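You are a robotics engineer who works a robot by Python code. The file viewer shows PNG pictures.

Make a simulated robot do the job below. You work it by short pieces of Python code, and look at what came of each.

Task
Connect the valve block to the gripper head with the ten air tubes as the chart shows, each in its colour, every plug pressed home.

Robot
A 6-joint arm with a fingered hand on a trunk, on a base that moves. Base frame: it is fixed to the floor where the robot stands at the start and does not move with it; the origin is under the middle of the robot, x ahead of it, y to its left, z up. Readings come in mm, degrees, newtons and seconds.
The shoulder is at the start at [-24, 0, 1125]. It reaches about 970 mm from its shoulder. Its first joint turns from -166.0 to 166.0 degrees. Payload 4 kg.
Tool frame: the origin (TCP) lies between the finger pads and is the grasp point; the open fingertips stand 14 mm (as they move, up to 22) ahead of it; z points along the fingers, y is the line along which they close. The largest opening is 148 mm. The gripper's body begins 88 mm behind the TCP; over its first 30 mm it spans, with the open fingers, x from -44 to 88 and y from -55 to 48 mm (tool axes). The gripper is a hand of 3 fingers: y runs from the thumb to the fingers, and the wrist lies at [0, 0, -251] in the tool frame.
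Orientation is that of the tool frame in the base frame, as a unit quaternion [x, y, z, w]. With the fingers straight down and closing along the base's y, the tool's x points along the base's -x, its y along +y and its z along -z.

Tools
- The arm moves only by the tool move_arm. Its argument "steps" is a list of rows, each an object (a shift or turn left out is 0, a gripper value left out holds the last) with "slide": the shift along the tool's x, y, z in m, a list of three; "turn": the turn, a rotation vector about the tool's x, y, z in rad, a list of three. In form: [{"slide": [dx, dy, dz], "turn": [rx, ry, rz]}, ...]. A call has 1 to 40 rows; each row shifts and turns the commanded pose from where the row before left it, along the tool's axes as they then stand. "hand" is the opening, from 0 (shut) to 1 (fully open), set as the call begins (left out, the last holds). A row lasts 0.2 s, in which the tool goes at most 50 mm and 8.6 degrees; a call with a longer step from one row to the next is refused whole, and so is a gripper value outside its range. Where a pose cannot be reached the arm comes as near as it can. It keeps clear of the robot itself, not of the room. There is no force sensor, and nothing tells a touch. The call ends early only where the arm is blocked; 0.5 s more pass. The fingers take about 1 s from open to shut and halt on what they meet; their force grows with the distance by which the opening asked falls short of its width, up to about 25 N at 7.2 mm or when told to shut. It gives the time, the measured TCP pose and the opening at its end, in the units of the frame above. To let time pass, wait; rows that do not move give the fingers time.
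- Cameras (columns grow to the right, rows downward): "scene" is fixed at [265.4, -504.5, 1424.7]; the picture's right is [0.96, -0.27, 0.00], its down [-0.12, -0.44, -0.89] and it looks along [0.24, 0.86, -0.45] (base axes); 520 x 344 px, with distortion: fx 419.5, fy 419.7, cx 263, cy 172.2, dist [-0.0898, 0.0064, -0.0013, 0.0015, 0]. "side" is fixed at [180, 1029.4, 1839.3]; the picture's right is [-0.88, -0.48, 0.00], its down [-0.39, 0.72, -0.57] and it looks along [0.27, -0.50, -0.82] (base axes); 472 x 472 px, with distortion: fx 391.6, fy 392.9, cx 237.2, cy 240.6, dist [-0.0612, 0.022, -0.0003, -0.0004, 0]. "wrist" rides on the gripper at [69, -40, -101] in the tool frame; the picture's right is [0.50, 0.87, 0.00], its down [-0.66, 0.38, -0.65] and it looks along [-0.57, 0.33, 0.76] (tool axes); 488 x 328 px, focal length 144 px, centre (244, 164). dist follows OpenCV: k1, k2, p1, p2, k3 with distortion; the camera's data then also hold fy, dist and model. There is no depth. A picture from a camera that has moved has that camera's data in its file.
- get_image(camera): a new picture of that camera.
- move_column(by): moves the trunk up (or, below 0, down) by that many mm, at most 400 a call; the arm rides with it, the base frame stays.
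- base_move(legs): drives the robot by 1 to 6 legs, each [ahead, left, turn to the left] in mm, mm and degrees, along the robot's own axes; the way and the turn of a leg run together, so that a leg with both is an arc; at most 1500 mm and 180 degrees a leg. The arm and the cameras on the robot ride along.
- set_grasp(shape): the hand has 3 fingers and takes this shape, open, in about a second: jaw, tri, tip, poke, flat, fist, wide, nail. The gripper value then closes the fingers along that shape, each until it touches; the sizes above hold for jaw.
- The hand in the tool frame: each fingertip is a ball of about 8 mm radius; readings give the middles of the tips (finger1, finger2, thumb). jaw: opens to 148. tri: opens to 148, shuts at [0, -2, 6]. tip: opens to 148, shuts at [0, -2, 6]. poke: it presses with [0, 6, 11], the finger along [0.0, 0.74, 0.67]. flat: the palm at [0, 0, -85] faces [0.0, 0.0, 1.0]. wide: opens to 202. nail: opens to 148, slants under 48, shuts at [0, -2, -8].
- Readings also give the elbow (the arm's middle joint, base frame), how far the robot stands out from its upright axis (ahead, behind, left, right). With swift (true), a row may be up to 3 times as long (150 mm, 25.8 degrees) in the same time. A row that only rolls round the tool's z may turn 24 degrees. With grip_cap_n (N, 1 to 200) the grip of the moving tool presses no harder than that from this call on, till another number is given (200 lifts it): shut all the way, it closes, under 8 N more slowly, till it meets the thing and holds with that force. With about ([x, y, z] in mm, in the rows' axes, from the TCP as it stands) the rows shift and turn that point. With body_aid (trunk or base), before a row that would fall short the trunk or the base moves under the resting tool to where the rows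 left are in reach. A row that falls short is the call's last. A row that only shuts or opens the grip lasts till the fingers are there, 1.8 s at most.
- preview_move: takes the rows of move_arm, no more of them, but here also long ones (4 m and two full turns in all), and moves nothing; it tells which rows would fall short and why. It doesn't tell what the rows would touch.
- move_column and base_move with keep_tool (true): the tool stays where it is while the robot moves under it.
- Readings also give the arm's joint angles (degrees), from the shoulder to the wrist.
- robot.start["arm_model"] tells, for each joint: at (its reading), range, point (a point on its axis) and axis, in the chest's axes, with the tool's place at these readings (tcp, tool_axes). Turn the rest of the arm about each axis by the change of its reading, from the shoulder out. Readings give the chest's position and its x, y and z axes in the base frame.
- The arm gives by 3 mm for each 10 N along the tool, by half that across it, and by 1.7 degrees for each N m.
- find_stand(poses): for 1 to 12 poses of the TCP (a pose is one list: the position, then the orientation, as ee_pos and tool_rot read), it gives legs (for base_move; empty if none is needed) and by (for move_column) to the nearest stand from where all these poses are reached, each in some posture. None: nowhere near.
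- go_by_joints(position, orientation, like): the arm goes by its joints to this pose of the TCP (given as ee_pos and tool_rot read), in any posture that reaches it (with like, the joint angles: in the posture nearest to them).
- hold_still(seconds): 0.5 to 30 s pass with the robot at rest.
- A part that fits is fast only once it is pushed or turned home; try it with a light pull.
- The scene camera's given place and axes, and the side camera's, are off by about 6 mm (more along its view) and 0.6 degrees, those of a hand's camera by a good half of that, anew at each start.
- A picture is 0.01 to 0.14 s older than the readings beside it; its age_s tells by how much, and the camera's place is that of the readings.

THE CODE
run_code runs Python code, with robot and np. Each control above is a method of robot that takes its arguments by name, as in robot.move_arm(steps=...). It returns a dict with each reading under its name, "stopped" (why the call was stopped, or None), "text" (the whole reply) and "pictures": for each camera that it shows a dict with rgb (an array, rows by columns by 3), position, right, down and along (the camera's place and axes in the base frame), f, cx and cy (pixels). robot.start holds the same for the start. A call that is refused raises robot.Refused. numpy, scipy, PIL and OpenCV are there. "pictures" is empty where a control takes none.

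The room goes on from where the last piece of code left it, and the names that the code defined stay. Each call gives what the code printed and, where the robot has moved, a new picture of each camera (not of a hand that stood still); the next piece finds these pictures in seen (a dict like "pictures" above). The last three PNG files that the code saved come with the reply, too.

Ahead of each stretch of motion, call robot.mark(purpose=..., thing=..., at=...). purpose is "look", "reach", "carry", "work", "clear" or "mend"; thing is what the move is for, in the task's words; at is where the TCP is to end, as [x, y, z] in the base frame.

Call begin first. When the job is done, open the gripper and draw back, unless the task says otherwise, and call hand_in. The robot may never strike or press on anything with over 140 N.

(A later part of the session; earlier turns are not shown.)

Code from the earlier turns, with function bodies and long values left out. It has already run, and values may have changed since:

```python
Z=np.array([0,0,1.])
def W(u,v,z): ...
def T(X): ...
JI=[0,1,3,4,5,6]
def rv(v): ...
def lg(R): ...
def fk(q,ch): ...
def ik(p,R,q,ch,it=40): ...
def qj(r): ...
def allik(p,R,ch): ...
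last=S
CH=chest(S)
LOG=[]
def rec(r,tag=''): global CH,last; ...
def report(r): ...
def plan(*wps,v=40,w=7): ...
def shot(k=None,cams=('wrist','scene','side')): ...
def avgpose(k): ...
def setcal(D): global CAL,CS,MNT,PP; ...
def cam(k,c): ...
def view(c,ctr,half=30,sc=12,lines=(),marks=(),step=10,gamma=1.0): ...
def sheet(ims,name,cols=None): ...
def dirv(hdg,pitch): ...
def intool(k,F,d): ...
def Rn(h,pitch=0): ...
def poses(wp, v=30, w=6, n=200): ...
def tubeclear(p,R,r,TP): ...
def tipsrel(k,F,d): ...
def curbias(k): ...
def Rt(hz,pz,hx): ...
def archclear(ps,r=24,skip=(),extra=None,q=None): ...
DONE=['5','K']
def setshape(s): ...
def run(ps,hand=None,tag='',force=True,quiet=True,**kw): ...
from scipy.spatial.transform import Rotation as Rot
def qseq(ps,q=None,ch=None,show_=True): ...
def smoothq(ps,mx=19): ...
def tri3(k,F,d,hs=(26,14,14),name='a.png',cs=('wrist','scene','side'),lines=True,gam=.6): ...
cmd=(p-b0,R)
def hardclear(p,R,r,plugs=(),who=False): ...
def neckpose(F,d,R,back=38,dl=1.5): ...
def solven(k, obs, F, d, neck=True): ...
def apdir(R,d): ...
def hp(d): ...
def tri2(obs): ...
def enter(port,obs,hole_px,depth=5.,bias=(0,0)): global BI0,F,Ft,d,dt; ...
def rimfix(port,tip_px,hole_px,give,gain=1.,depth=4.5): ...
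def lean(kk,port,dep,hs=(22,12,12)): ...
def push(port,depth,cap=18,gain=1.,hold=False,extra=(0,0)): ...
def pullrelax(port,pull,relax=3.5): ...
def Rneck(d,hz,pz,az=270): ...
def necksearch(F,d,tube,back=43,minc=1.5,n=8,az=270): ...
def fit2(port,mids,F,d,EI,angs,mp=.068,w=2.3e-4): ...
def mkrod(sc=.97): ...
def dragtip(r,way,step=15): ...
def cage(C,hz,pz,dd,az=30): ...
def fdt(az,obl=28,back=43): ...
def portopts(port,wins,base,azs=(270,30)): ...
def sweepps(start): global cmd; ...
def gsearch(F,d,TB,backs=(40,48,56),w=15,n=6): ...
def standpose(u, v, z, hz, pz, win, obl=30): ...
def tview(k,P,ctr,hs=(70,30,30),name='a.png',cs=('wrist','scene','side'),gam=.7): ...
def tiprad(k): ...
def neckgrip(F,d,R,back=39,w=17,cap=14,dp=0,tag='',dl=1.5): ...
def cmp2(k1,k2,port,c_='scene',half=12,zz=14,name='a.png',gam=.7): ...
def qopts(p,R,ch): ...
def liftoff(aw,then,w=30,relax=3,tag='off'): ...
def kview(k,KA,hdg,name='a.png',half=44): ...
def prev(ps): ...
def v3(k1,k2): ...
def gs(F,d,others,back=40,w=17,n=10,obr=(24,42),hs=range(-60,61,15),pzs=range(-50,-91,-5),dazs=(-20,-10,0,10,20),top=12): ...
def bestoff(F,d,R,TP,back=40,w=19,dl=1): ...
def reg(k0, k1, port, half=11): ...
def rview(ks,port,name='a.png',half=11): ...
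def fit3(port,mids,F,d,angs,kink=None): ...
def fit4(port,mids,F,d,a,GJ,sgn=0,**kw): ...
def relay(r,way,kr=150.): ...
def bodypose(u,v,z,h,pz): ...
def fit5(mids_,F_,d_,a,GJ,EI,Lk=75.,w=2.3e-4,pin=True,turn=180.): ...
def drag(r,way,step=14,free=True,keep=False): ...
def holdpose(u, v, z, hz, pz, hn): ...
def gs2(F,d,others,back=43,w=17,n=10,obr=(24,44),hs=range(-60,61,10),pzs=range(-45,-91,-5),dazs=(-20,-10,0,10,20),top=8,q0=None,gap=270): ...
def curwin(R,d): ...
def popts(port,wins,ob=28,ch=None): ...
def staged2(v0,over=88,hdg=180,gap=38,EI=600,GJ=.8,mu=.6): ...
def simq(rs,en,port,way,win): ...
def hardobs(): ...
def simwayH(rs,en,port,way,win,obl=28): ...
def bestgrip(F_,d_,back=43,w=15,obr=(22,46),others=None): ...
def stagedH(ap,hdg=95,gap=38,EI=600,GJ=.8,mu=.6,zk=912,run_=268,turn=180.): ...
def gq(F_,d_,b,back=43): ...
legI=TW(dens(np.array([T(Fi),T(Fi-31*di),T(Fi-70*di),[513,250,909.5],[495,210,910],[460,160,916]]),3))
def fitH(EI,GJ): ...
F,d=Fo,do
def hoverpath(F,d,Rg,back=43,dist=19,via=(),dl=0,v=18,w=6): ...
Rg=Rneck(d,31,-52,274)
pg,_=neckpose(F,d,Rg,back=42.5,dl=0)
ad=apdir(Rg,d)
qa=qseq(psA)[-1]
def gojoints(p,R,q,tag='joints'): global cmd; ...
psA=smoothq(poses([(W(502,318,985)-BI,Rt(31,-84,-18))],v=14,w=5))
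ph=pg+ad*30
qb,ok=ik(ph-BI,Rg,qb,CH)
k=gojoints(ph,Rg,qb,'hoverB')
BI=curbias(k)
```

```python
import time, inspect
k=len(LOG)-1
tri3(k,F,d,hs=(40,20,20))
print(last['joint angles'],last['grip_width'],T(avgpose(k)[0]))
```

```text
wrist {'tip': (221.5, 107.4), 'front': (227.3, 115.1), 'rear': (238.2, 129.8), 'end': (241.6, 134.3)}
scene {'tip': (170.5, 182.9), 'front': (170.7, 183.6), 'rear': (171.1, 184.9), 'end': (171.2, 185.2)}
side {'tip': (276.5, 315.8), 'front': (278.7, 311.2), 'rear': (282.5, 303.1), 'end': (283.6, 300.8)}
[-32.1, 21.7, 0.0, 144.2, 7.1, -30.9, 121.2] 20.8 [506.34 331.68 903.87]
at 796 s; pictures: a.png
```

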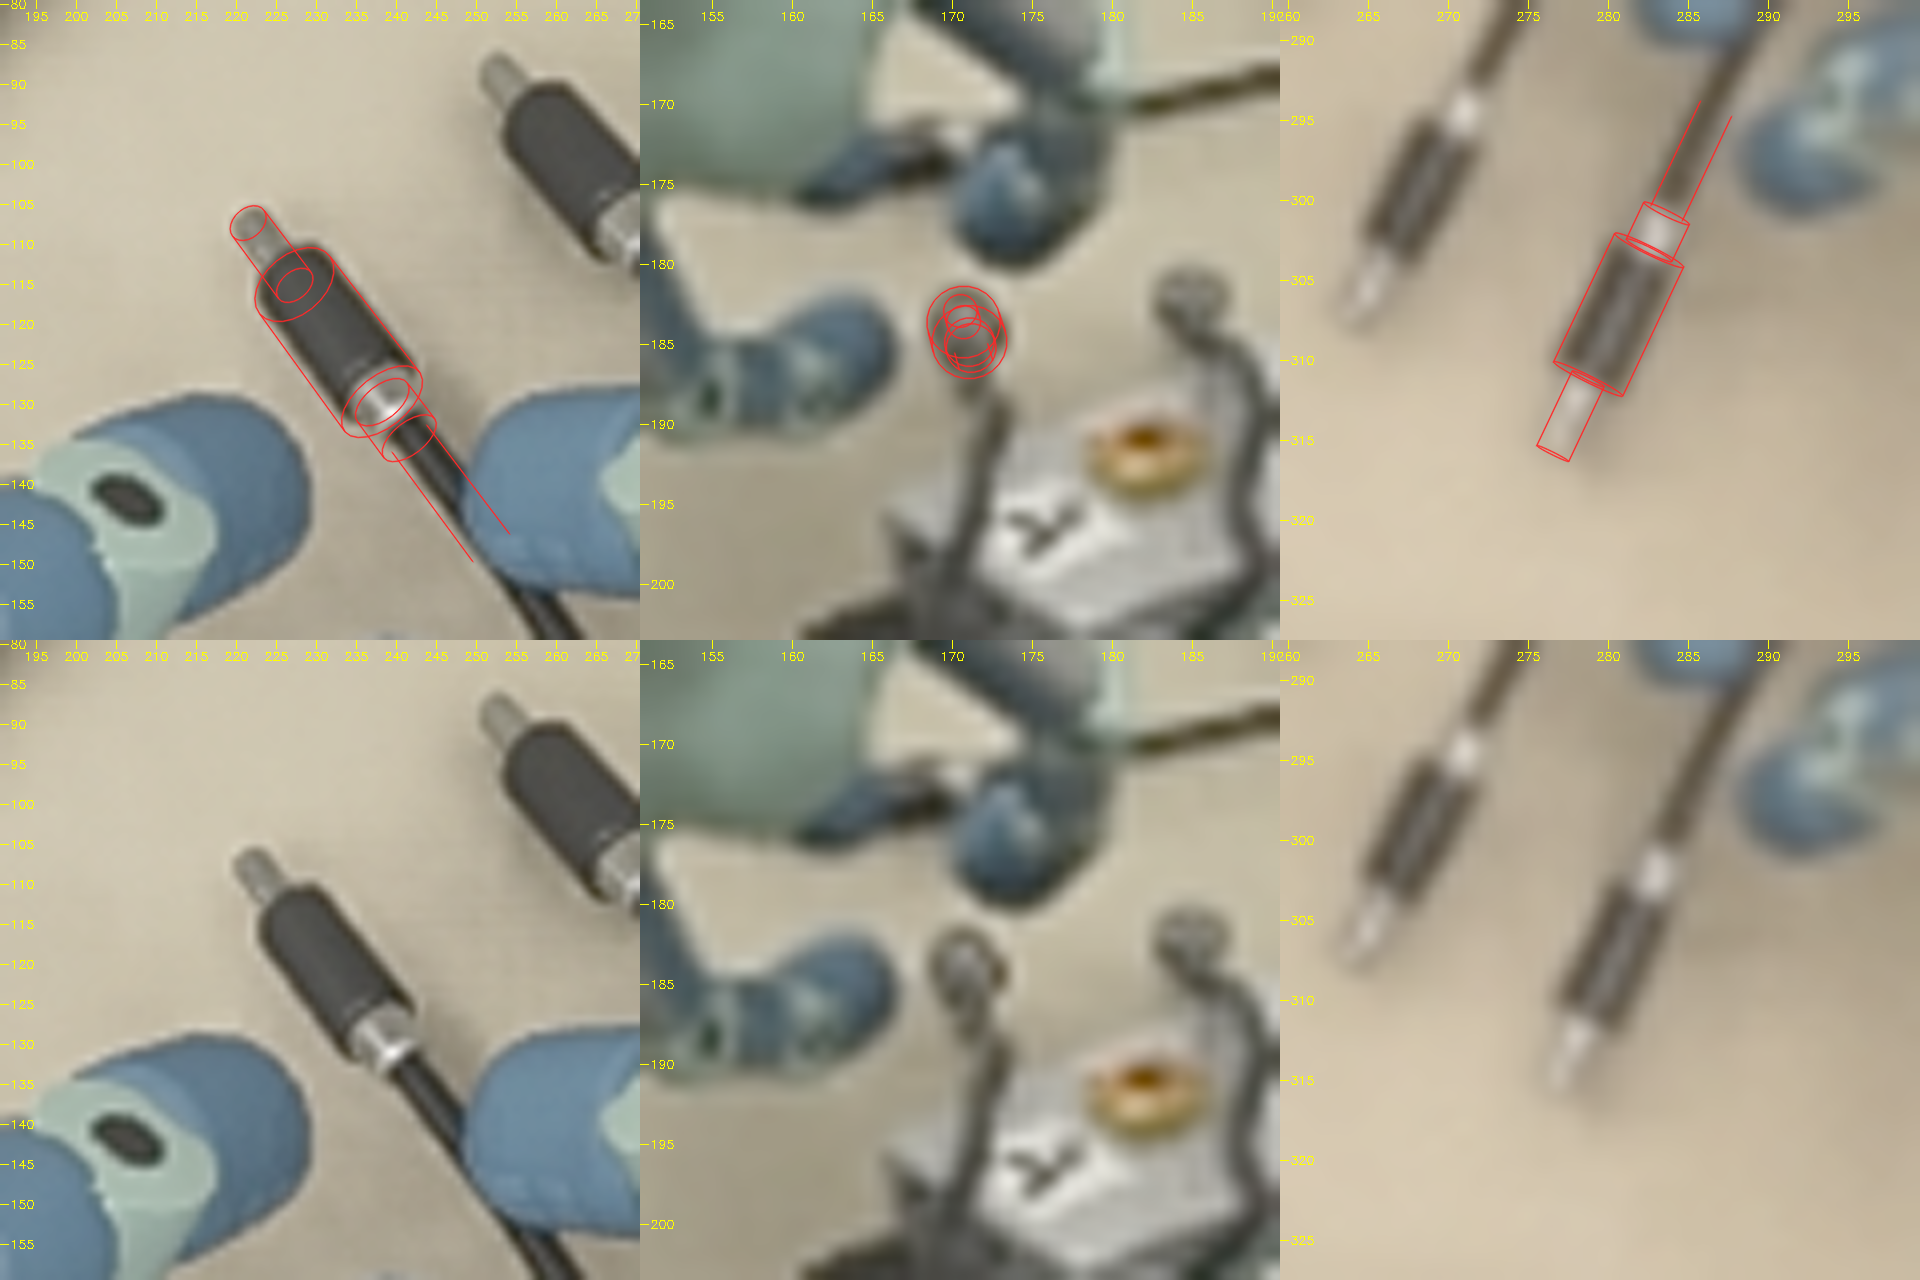

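```python
pg,_=neckpose(F,d,Rg,back=42.5,dl=0)
ps=plan((pg-BI,Rg),v=9)
print(len(ps)); qseq(ps); print(hardclear(pg,Rg,8+15/2,DONE,True))
tipP=F+14*d
for dp in (5,10,14):
    d2=dirv(61,-19-dp); F2=tipP-14*d2
    for hz,pz in ((31,-52),(35,-52),(38,-54),(35,-49)):
        R2=Rneck(d2,hz,pz,274); p2,_=neckpose(F2,d2,R2,back=42,dl=0)
        q,ok=ik(p2-BI,R2,qj(last),CH); print(dp,hz,pz,'obl %.0f'%np.degrees(np.arccos(d2@R2[:,2])),q.round(),ok,hardclear(p2,R2,12,DONE,True),'roll change %.0f'%np.degrees(np.linalg.norm(lg(R2@Rg.T))))
```

```text
5
j3 [145, 144, 143, 143, 143]
j4 [8, 7, 6, 6, 6]
j5 [-31, -32, -33, -34, -34]
j6 [121, 121, 122, 122, 122]
(3.4, 'table', 'f1.0')
5 31 -52 obl 36 [-32.  26. 142.   6. -33. 118.] True (9.9, 'table', 'f1.0') roll change 4
5 35 -52 obl 34 [-30.  25. 142.  -1. -32. 125.] True (10.0, 'table', 'f1.0') roll change 3
5 38 -54 obl 35 [-28.  25. 141.  -6. -28. 132.] True (10.5, 'table', 'f1.0') roll change 5
5 35 -49 obl 32 [-29.  27. 144.  -2. -38. 122.] True (9.4, 'table', 'f1.0') roll change 6
10 31 -52 obl 32 [-32.  25. 142.   7. -32. 113.] True (14.2, 'table', 'f1.0') roll change 9
10 35 -52 obl 30 [-30.  25. 142.  -1. -31. 120.] True (14.2, 'table', 'f1.0') roll change 7
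10 38 -54 obl 30 [-29.  24. 141.  -6. -27. 128.] True (14.7, 'table', 'f1.0') roll change 5
10 35 -49 obl 28 [-30.  26. 144.  -1. -37. 116.] True (13.7, 'table', 'f1.0') roll change 11
14 31 -52 obl 29 [-32.  24. 142.   7. -31. 107.] True (17.6, 'table', 'f1.0') roll change 14
14 35 -52 obl 27 [-30.  24. 142.  -0. -30. 115.] True (17.6, 'table', 'f1.0') roll change 12
14 38 -54 obl 27 [-29.  23. 141.  -6. -26. 124.] True (18.0, 'table', 'f1.0') roll change 8
14 35 -49 obl 25 [-30.  25. 144.  -1. -36. 110.] True (17.1, 'table', 'f1.0') roll change 17
at 796 s; pictures: none, as the robot has not moved
```

```python
robot.mark(purpose='reach',thing='plug of the black tube for port B',at=[float(x) for x in pg])
k=run(ps,hand=15/148,tag='ontoNeckB'); tipsrel(k,F,d); print(last['fingertips'],T(curbias(k)-BI).round(1))
tri3(k,F,d,hs=(45,20,20))
```

```text
t=797.2 stop: None TCP(uvz) [519.35 333.5  875.8 ] err(uvz) [ 7.88  1.29 -5.14] rot [ 0.11 -0.15  0.06] w 14.7 [[14.0, 8.4, 6.7], [-13.8, 7.9, 6.3], [-0.4, -15.1, 5.8]] q [-31.  28. 142.   5. -34. 122.]
tips: dist to axis [15.8 15.2 11.4] along [-46.3 -47.5 -32.5]
[[14.0, 8.4, 6.7], [-13.8, 7.9, 6.3], [-0.4, -15.1, 5.8]] [ 0.2  0.3 -0.5]
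wrist {'tip': (210.3, 109.9), 'front': (216.9, 119.3), 'rear': (229.4, 137.2), 'end': (233.3, 142.8)}
scene {'tip': (170.5, 182.9), 'front': (170.7, 183.6), 'rear': (171.1, 184.9), 'end': (171.2, 185.2)}
side {'tip': (276.5, 315.8), 'front': (278.7, 311.2), 'rear': (282.5, 303.1), 'end': (283.6, 300.8)}
at 797 s; pictures: scene, wrist, side, a.png
```

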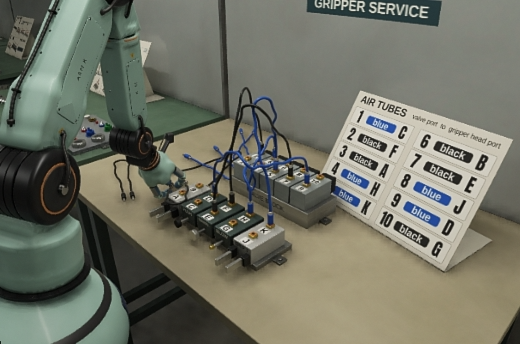

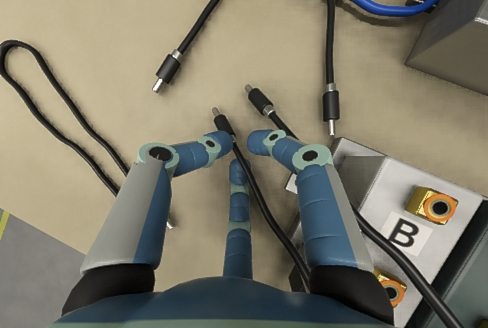

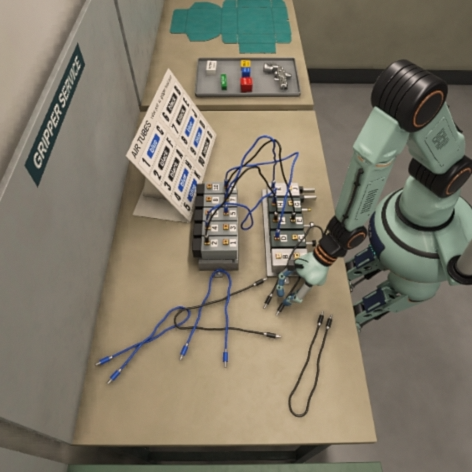

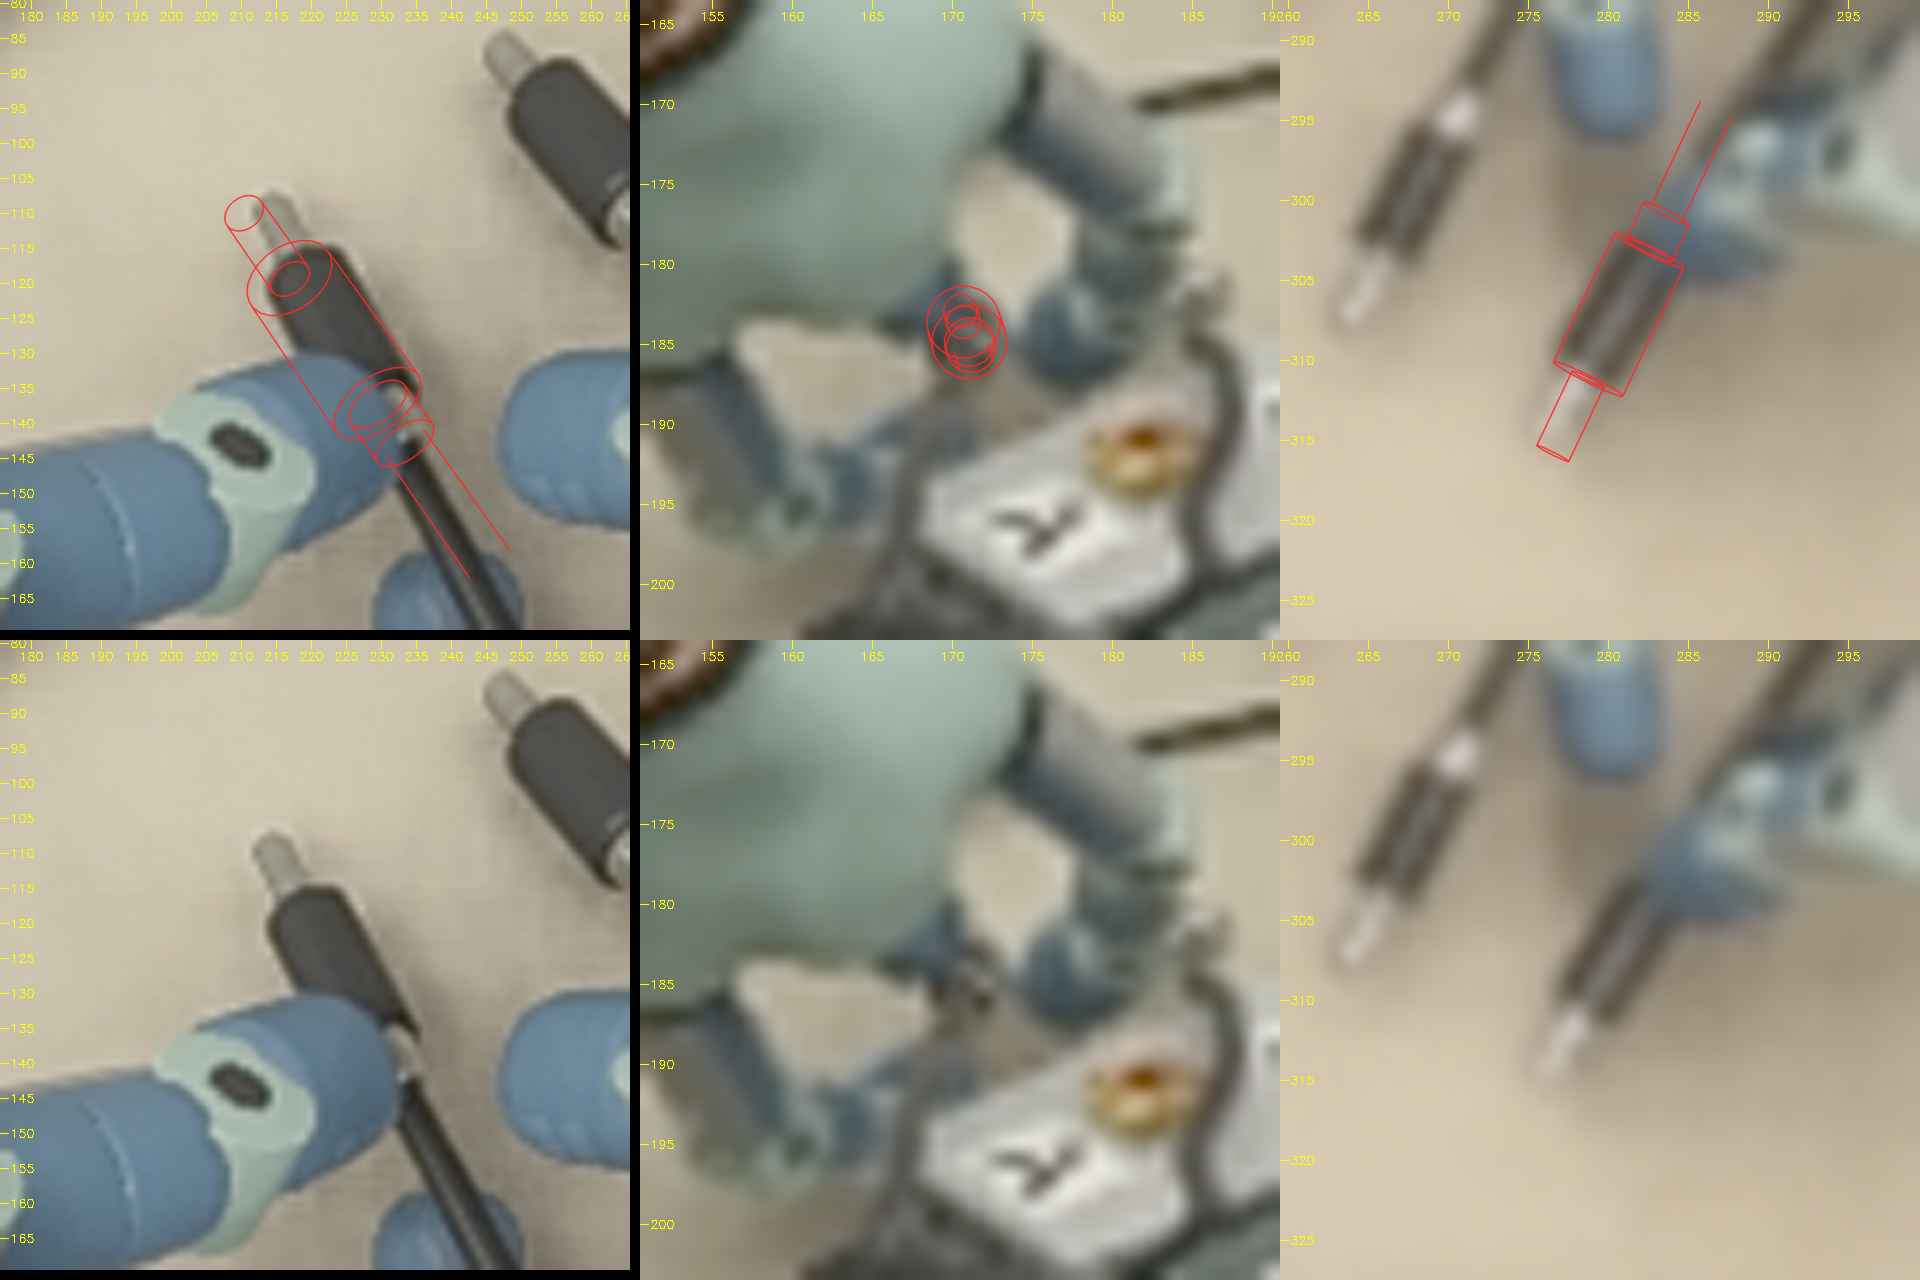

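```python
F,d=solven(k,[('wrist','tip',(214.2,109.8)),('side','tip',(276.0,314.8)),('wrist','front',(219.6,119.4)),('side','front',(278.5,310.6))],F,d); print(T(F),hp(d))
tipP=F+14*d; d2=dirv(hp(d)[0],-29); F2=tipP-14*d2; R2=Rneck(d2,35,-52,272); p2,_=neckpose(F2,d2,R2,back=42,dl=0); print(T(p2),'obl %.0f'%np.degrees(np.arccos(d2@R2[:,2])),np.degrees(np.linalg.norm(lg(R2@Rg.T))))
ps=[cmd,cmd]+plan((p2-BI,R2),v=4,w=3); print(len(ps))
k=run(ps,hand=7.5/148,tag='ringB',grip_cap_n=14); print(last['fingertips']); F,d=F2,d2
tri3(k,F,d,hs=(45,20,20))
```

```text
res [-0.5  0.1 -0.6  0.4  0.2  0.4 -0.6 -0.6  0.4 -0.1 -0.2] back 40.7
[542.2  366.83 857.15] (57, -20)
[519.65 334.66 884.19] obl 28 2.991150458665559
6
t=799.4 stop: None TCP(uvz) [521.27 336.1  884.4 ] err(uvz) [ 8.8   1.48 -4.37] rot [-0.24  0.02 -0.04] w 9.1 [[8.4, 4.0, 4.0], [-8.9, 6.0, 5.2], [0.0, -11.5, 4.7]] q [-29.  26. 141.  -1. -31. 128.]
[[8.4, 4.0, 4.0], [-8.9, 6.0, 5.2], [0.0, -11.5, 4.7]]
wrist {'tip': (219.5, 114.4), 'front': (223.9, 122.6), 'rear': (232.5, 139.0), 'end': (235.3, 144.2)}
scene {'tip': (171.6, 183.3), 'front': (171.4, 183.2), 'rear': (171.0, 183.1), 'end': (170.9, 183.0)}
side {'tip': (275.8, 314.9), 'front': (278.2, 310.4), 'rear': (282.4, 302.5), 'end': (283.6, 300.2)}
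at 799 s; pictures: scene, wrist, side, a.png
```

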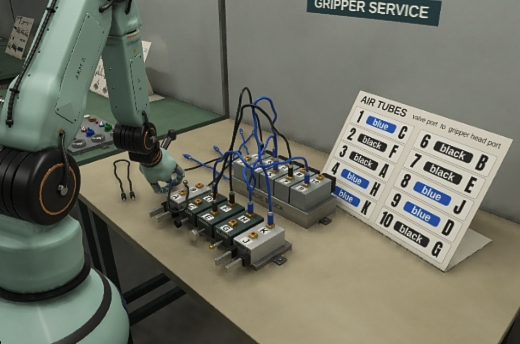

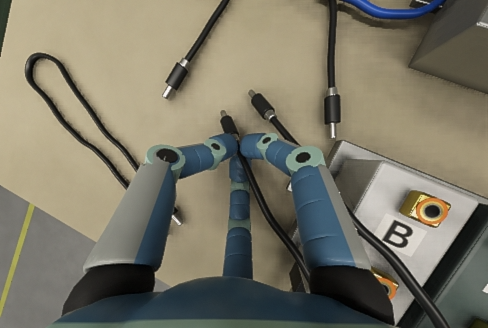

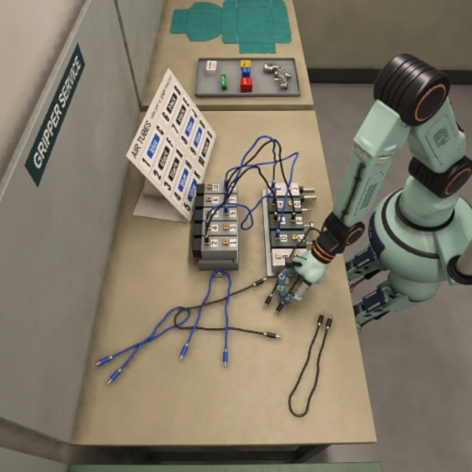

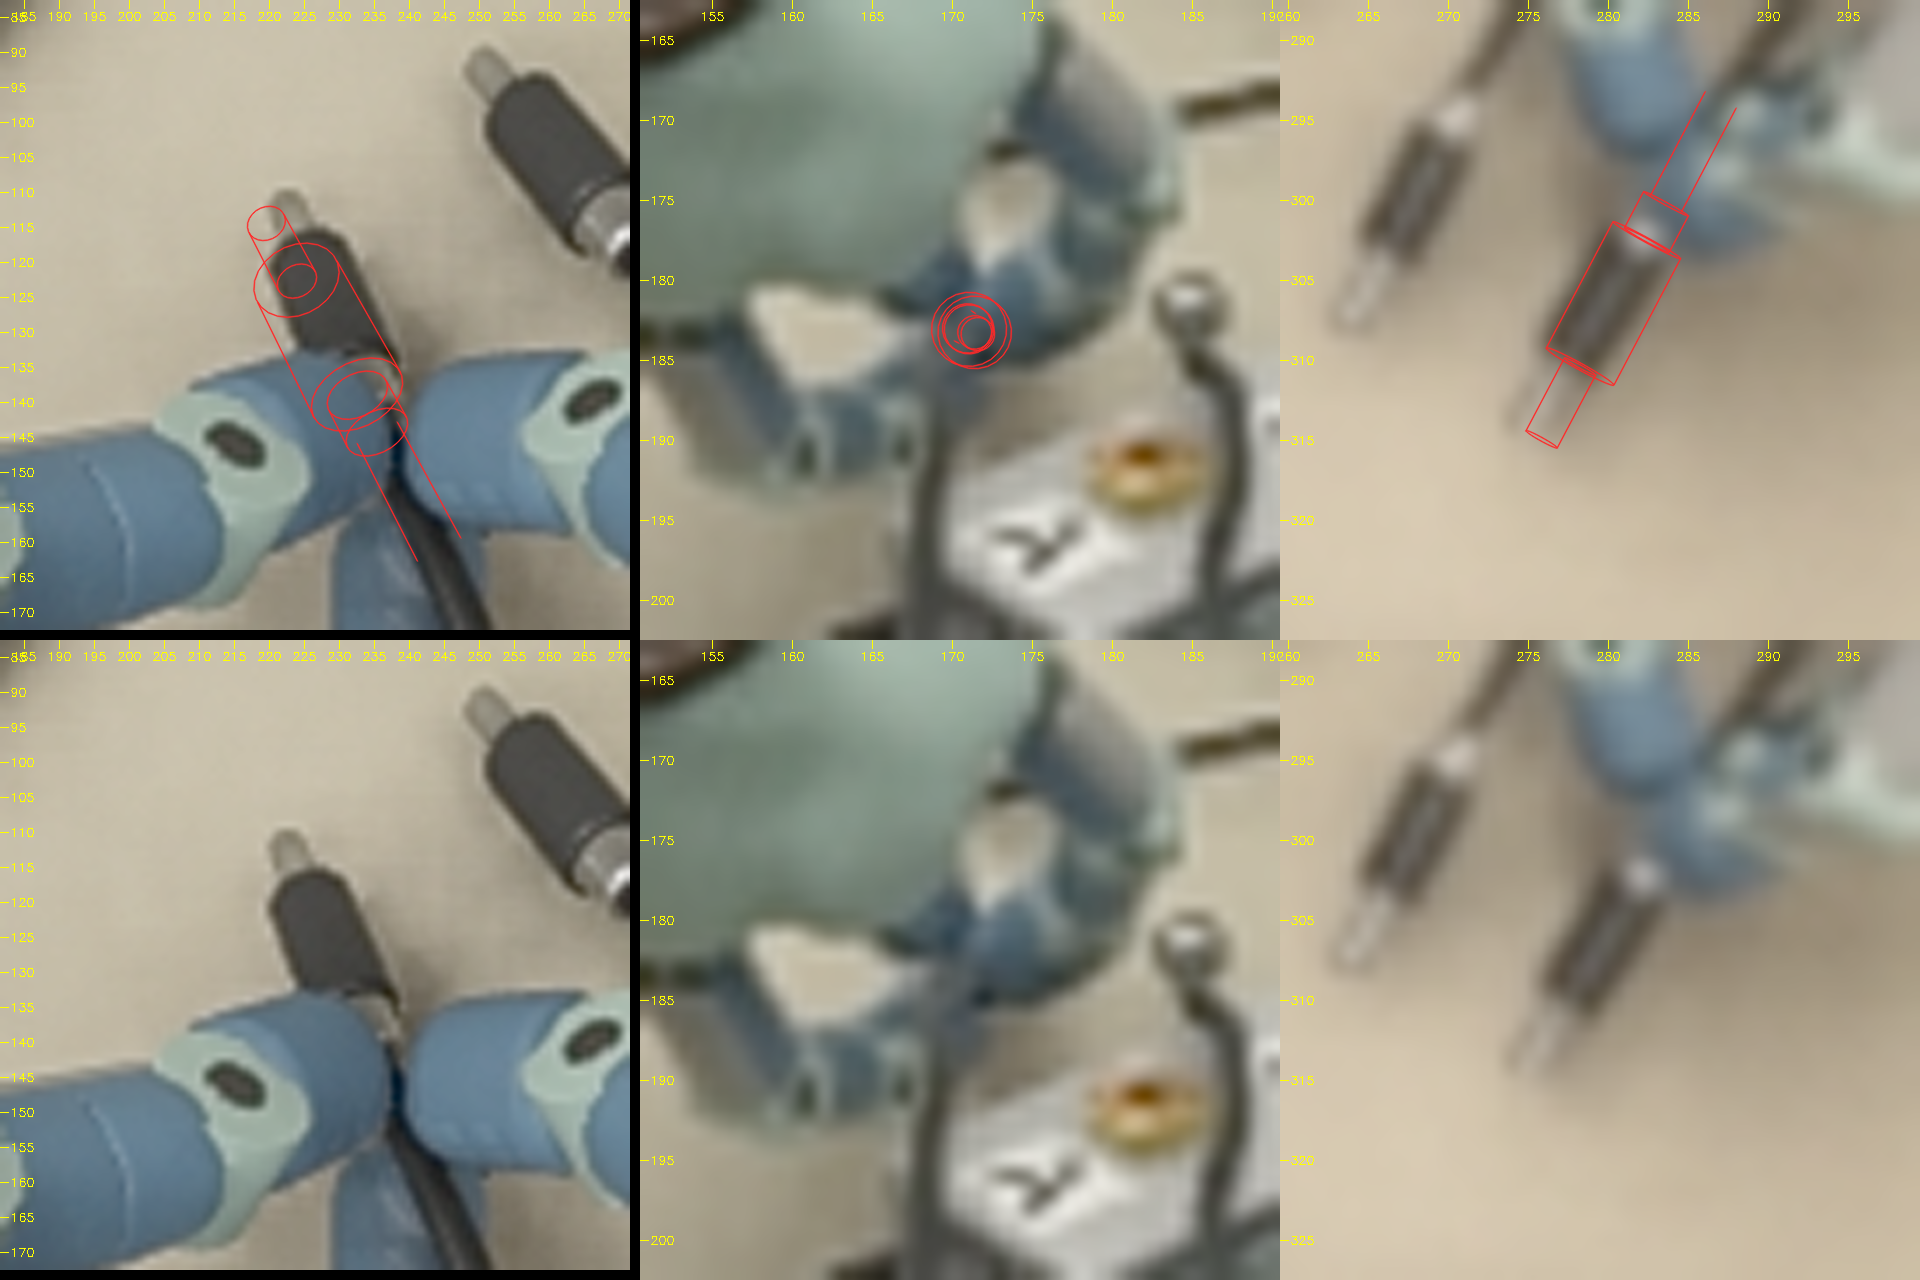

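```python
p,R=cmd
ps=[cmd,cmd]+[(p+W(1,1,0)*t*.3+Z*t,R) for t in (4,10,18)]
k=run(ps,hand=3.5/148,tag='gripB',grip_cap_n=14); print(last['fingertips'])
F,d=solven(k-1,[('wrist','tip',(222.5,112.2)),('side','tip',(275.0,314.2)),('wrist','front',(226,120.6)),('side','front',(277.6,309.9))],F,d); Ft,dt=intool(k-1,F,d)
p,R=avgpose(k); F,d=p+R@Ft,R@dt
tri3(k,F,d,hs=(30,20,20))
```

```text
t=800.9 stop: None TCP(uvz) [525.75 340.81 901.6 ] err(uvz) [ 7.87  0.79 -5.17] rot [-0.24  0.02 -0.04] w 8.1 [[8.7, 1.9, 4.6], [-9.5, 4.3, 5.2], [0.1, -9.6, 5.4]] q [-30.  23. 140.  -0. -27. 128.]
[[8.7, 1.9, 4.6], [-9.5, 4.3, 5.2], [0.1, -9.6, 5.4]]
res [-0.4  0.4 -1.1 -0.1 -0.3  0.6 -0.8 -0.3 -0.1 -0.1 -0.1] back 42.3
in tool F [  2.74 -18.62  42.69] d [ 0.06 -0.43  0.9 ] a' 65 az -82
wrist {'tip': (222.3, 112.4), 'front': (225.9, 120.9), 'rear': (233.0, 137.8), 'end': (235.2, 143.3)}
scene {'tip': (172.7, 176.6), 'front': (172.2, 176.3), 'rear': (171.2, 175.9), 'end': (170.9, 175.7)}
side {'tip': (273.4, 313.3), 'front': (276.2, 308.8), 'rear': (280.9, 301.1), 'end': (282.3, 298.9)}
at 801 s; pictures: scene, wrist, side, a.png
```

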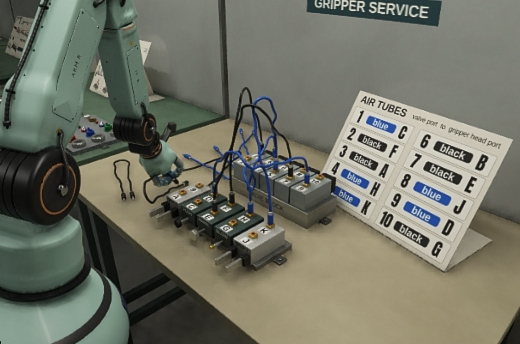

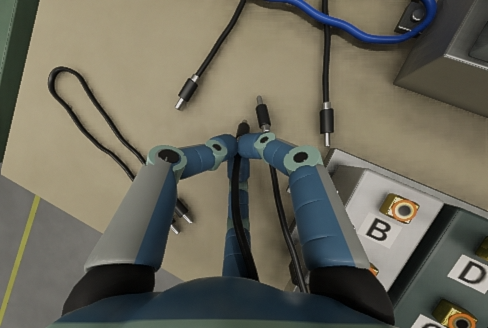

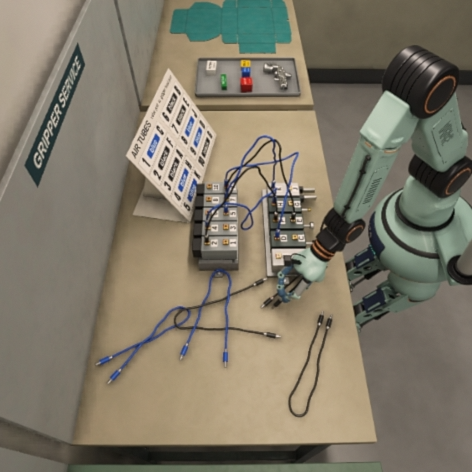

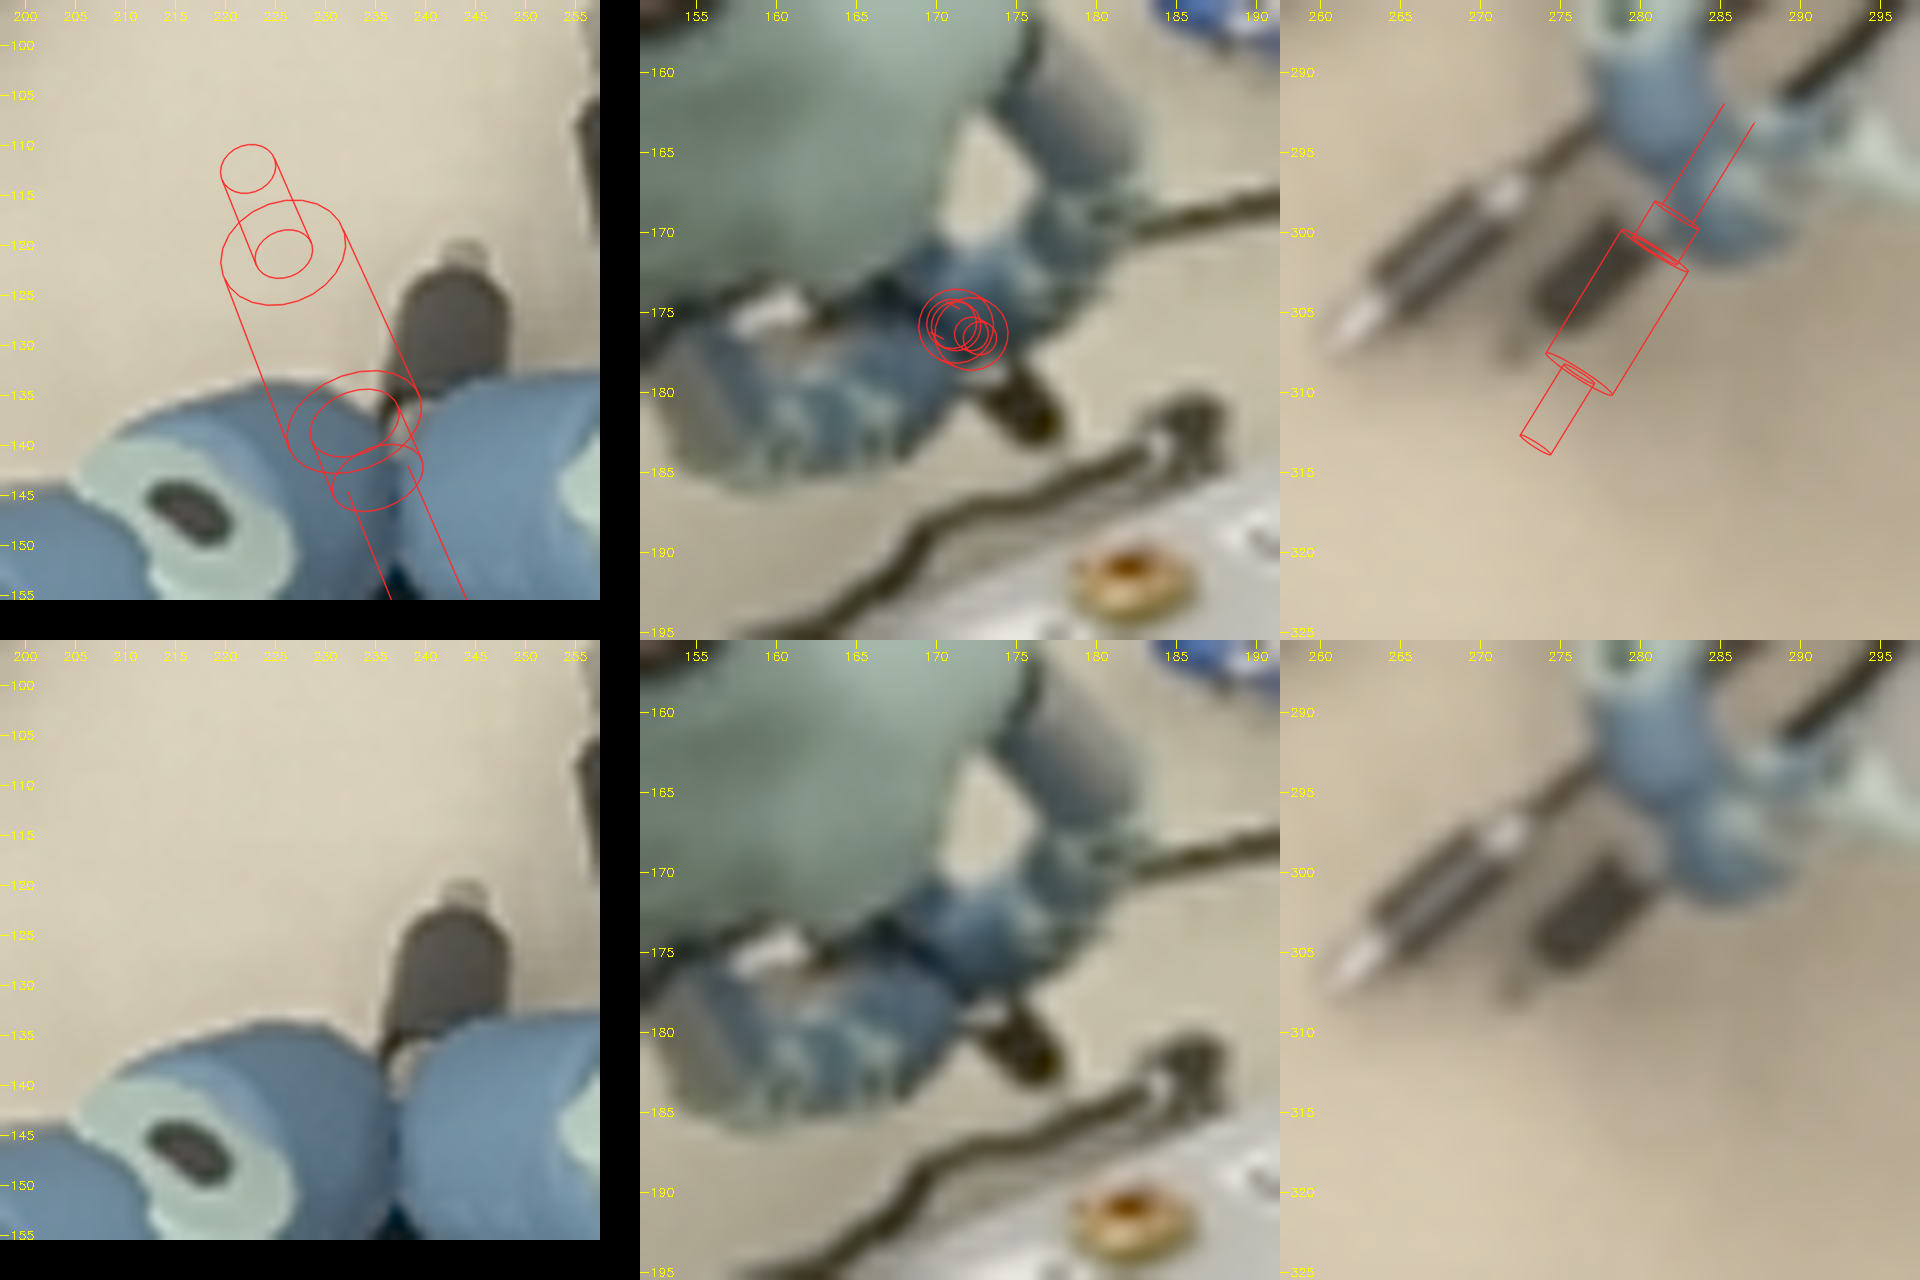

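```python
F,d=solven(k,[('wrist','tip',(244.2,122.0)),('side','tip',(271.6,308.0)),('wrist','front',(243,127.6)),('side','front',(274.6,304.9)),('scene','front',(176.4,181.8))],F,d); Ft,dt=intool(k,F,d)
tri3(k,F,d,hs=(30,20,20))
cs=cam(k,'scene'); sd=cam(k,'side')
sheet([view(cs,(170,182),45,10,gamma=.6,step=10),view(sd,(295,265),55,8,gamma=.6,step=10)],'b.png',2)
```

```text
res [ 0.3 -0.4  0.3  0.2  0.4  0.3  0.5  0.5  0.1 -0.3 -0.2 -0.1 -0.2] back 42.2
in tool F [ 3.16  1.38 47.1 ] d [0.07 0.06 1.  ] a' 85 az 44
wrist {'tip': (244.3, 121.8), 'front': (243.2, 127.7), 'rear': (240.8, 140.2), 'end': (240.0, 144.4)}
scene {'tip': (178.3, 183.7), 'front': (176.4, 181.7), 'rear': (173.1, 178.1), 'end': (172.1, 177.0)}
side {'tip': (271.7, 308.1), 'front': (274.7, 305.0), 'rear': (280.2, 299.7), 'end': (281.8, 298.1)}
at 801 s; pictures: a.png, b.png
```

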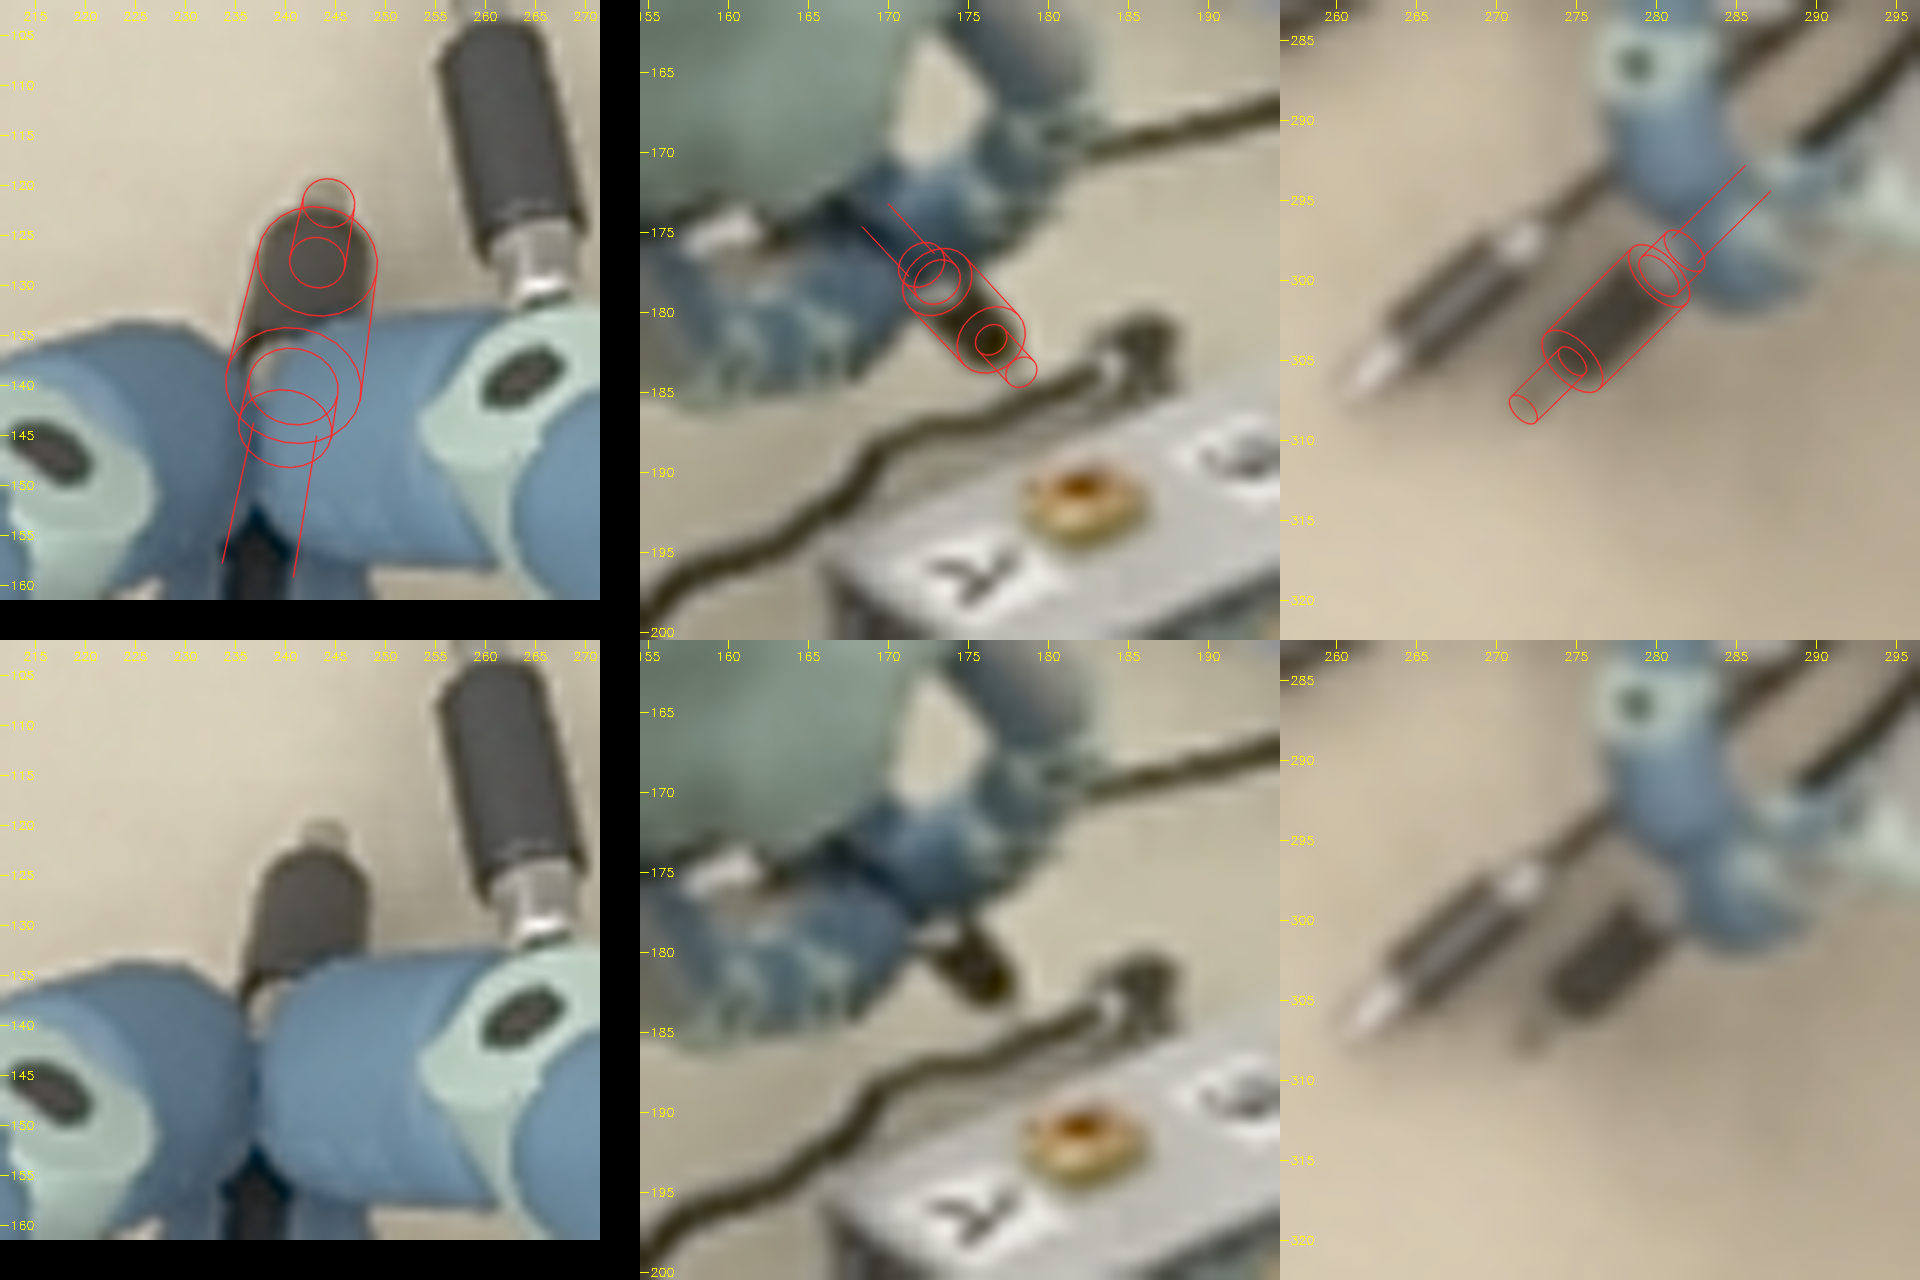

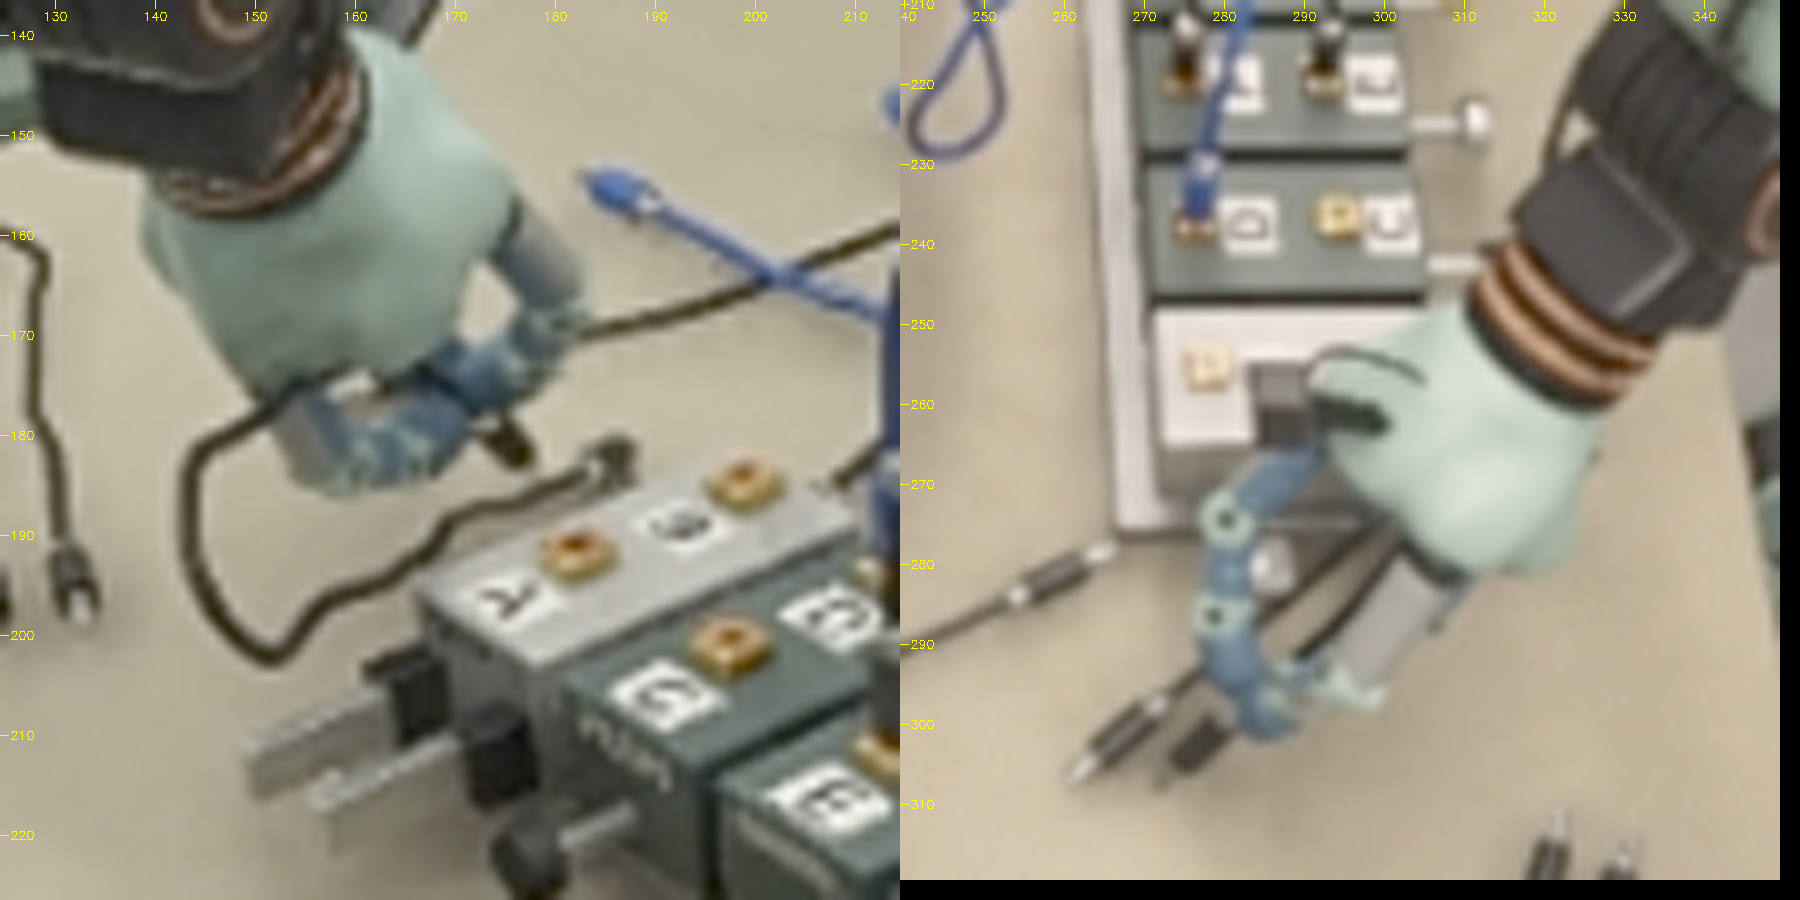

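```python
def portN(port,win,Ft,dt,h=14):
    # hand pose with the held plug upright over the port and its tube's gap facing heading win
    c=np.cross(dt,Z); n=np.linalg.norm(c); Q=rv(c/max(n,1e-9)*np.arctan2(n,dt[2])); wv=-dt*[1,1,0]+[0,max(0,.3-n)*3,0]; a=np.degrees(np.arctan2(wv[1],wv[0]))
    R=Rn(win+a)@Q; return (PP[port]+Z*(h+14)-R@Ft,R)
p,R=cmd; print('y heading now',hp(R[:,1]),hp(R[:,0]))
pl=p+W(6,-14,66); ps=plan((pl,R),v=22); qs=qseq(ps)
for win in (215,235,255,275):
    pB,RB_=portN('B',win,Ft,dt,h=20); qa=[q for q in allik(pB-BI,RB_,CH) if q[4]>0][0]
    path=[fk(qs[-1]+(qa-qs[-1])*t,CH)[:2] for t in np.linspace(0,1,7)]
    print(win,qa.round(),hardclear(pB-Z*40,RB_,20,DONE,True),'arch',archclear([(pB-Z*40-BI,RB_),(pB-BI,RB_)],12,q=qa))
    print('   tip',[T(p_+R_@(Ft+14*dt)).round().astype(int).tolist() for p_,R_ in path])
print(T(fk(qj(last),CH)[0]),T(cmd[0]),T(avgpose(k)[0]))
```

```text
y heading now (268, -25) (344, 26)
j3 [142, 142, 142, 141, 141]
j4 [0, -2, -3, -5, -5]
j5 [-26, -22, -19, -16, -15]
j6 [128, 129, 130, 131, 132]
215 [-15.  10. 118.   5.  43. 150.] (20.4, 'plugD', 'f0.6') arch [11, 33]
   tip [[558, 345, 926], [564, 319, 916], [565, 296, 912], [561, 274, 911], [554, 254, 916], [543, 238, 925], [531, 224, 938]]
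235 [-15.  11. 117.   5.  45. 130.] (26.4, 'B', 'f0.0') arch [23, 41]
   tip [[558, 345, 926], [564, 319, 916], [565, 295, 910], [562, 273, 910], [554, 254, 914], [544, 237, 924], [531, 224, 938]]
255 [-15.  12. 115.   4.  47. 110.] (26.1, 'B', 'f0.0') arch [37, 49]
   tip [[558, 345, 926], [564, 320, 915], [566, 296, 909], [562, 274, 908], [555, 255, 913], [544, 238, 923], [531, 224, 938]]
275 [-16.  13. 114.   2.  49.  92.] (26.6, 'B', 'f0.0') arch [39, 50]
   tip [[558, 345, 926], [564, 321, 914], [566, 298, 908], [562, 276, 907], [555, 256, 912], [544, 239, 922], [531, 224, 938]]
[525.   339.84 903.09] [517.87 340.02 906.77] [525.44 340.22 901.89]
at 801 s; pictures: none, as the robot has not moved
```

```python
pB,RB_=portN('B',240,Ft,dt,h=42); qa=[q for q in allik(pB,RB_,CH) if q[4]>0][0]
robot.mark(purpose='carry',thing='plug of the black tube to port B',at=[float(x) for x in pB-Z*26])
k=run(ps,tag='liftB')
if last['stopped'] is None and last['grip_width']>6:
    k=gojoints(pB,RB_,qa,'overB')
    p,R=avgpose(k); F,d=p+R@Ft,R@dt; print(last['fingertips']); tri3(k,F,d,hs=(30,20,20))
```

```text
t=802.6 stop: None TCP(uvz) [531.68 326.24 966.6 ] err(uvz) [ 7.8   0.22 -6.17] rot [-0.24  0.02 -0.04] w 7.7 [[8.7, 1.9, 4.6], [-8.3, 3.8, 4.2], [0.1, -9.6, 5.4]] q [-28.  11. 140.  -6. -15. 132.]
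Traceback (most recent call last):
  File "code600", line 5, in <module>
    k=gojoints(pB,RB_,qa,'overB')
  File "code590", line 10, in gojoints
    r=robot.go_by_joints(position=[float(x) for x in p],orientation=[float(x) for x in Rot.from_matrix(R).as_quat()],like=[float(x) for x in like])
Refused: it found no way there; nothing moved
at 803 s; pictures: scene, wrist, side
```

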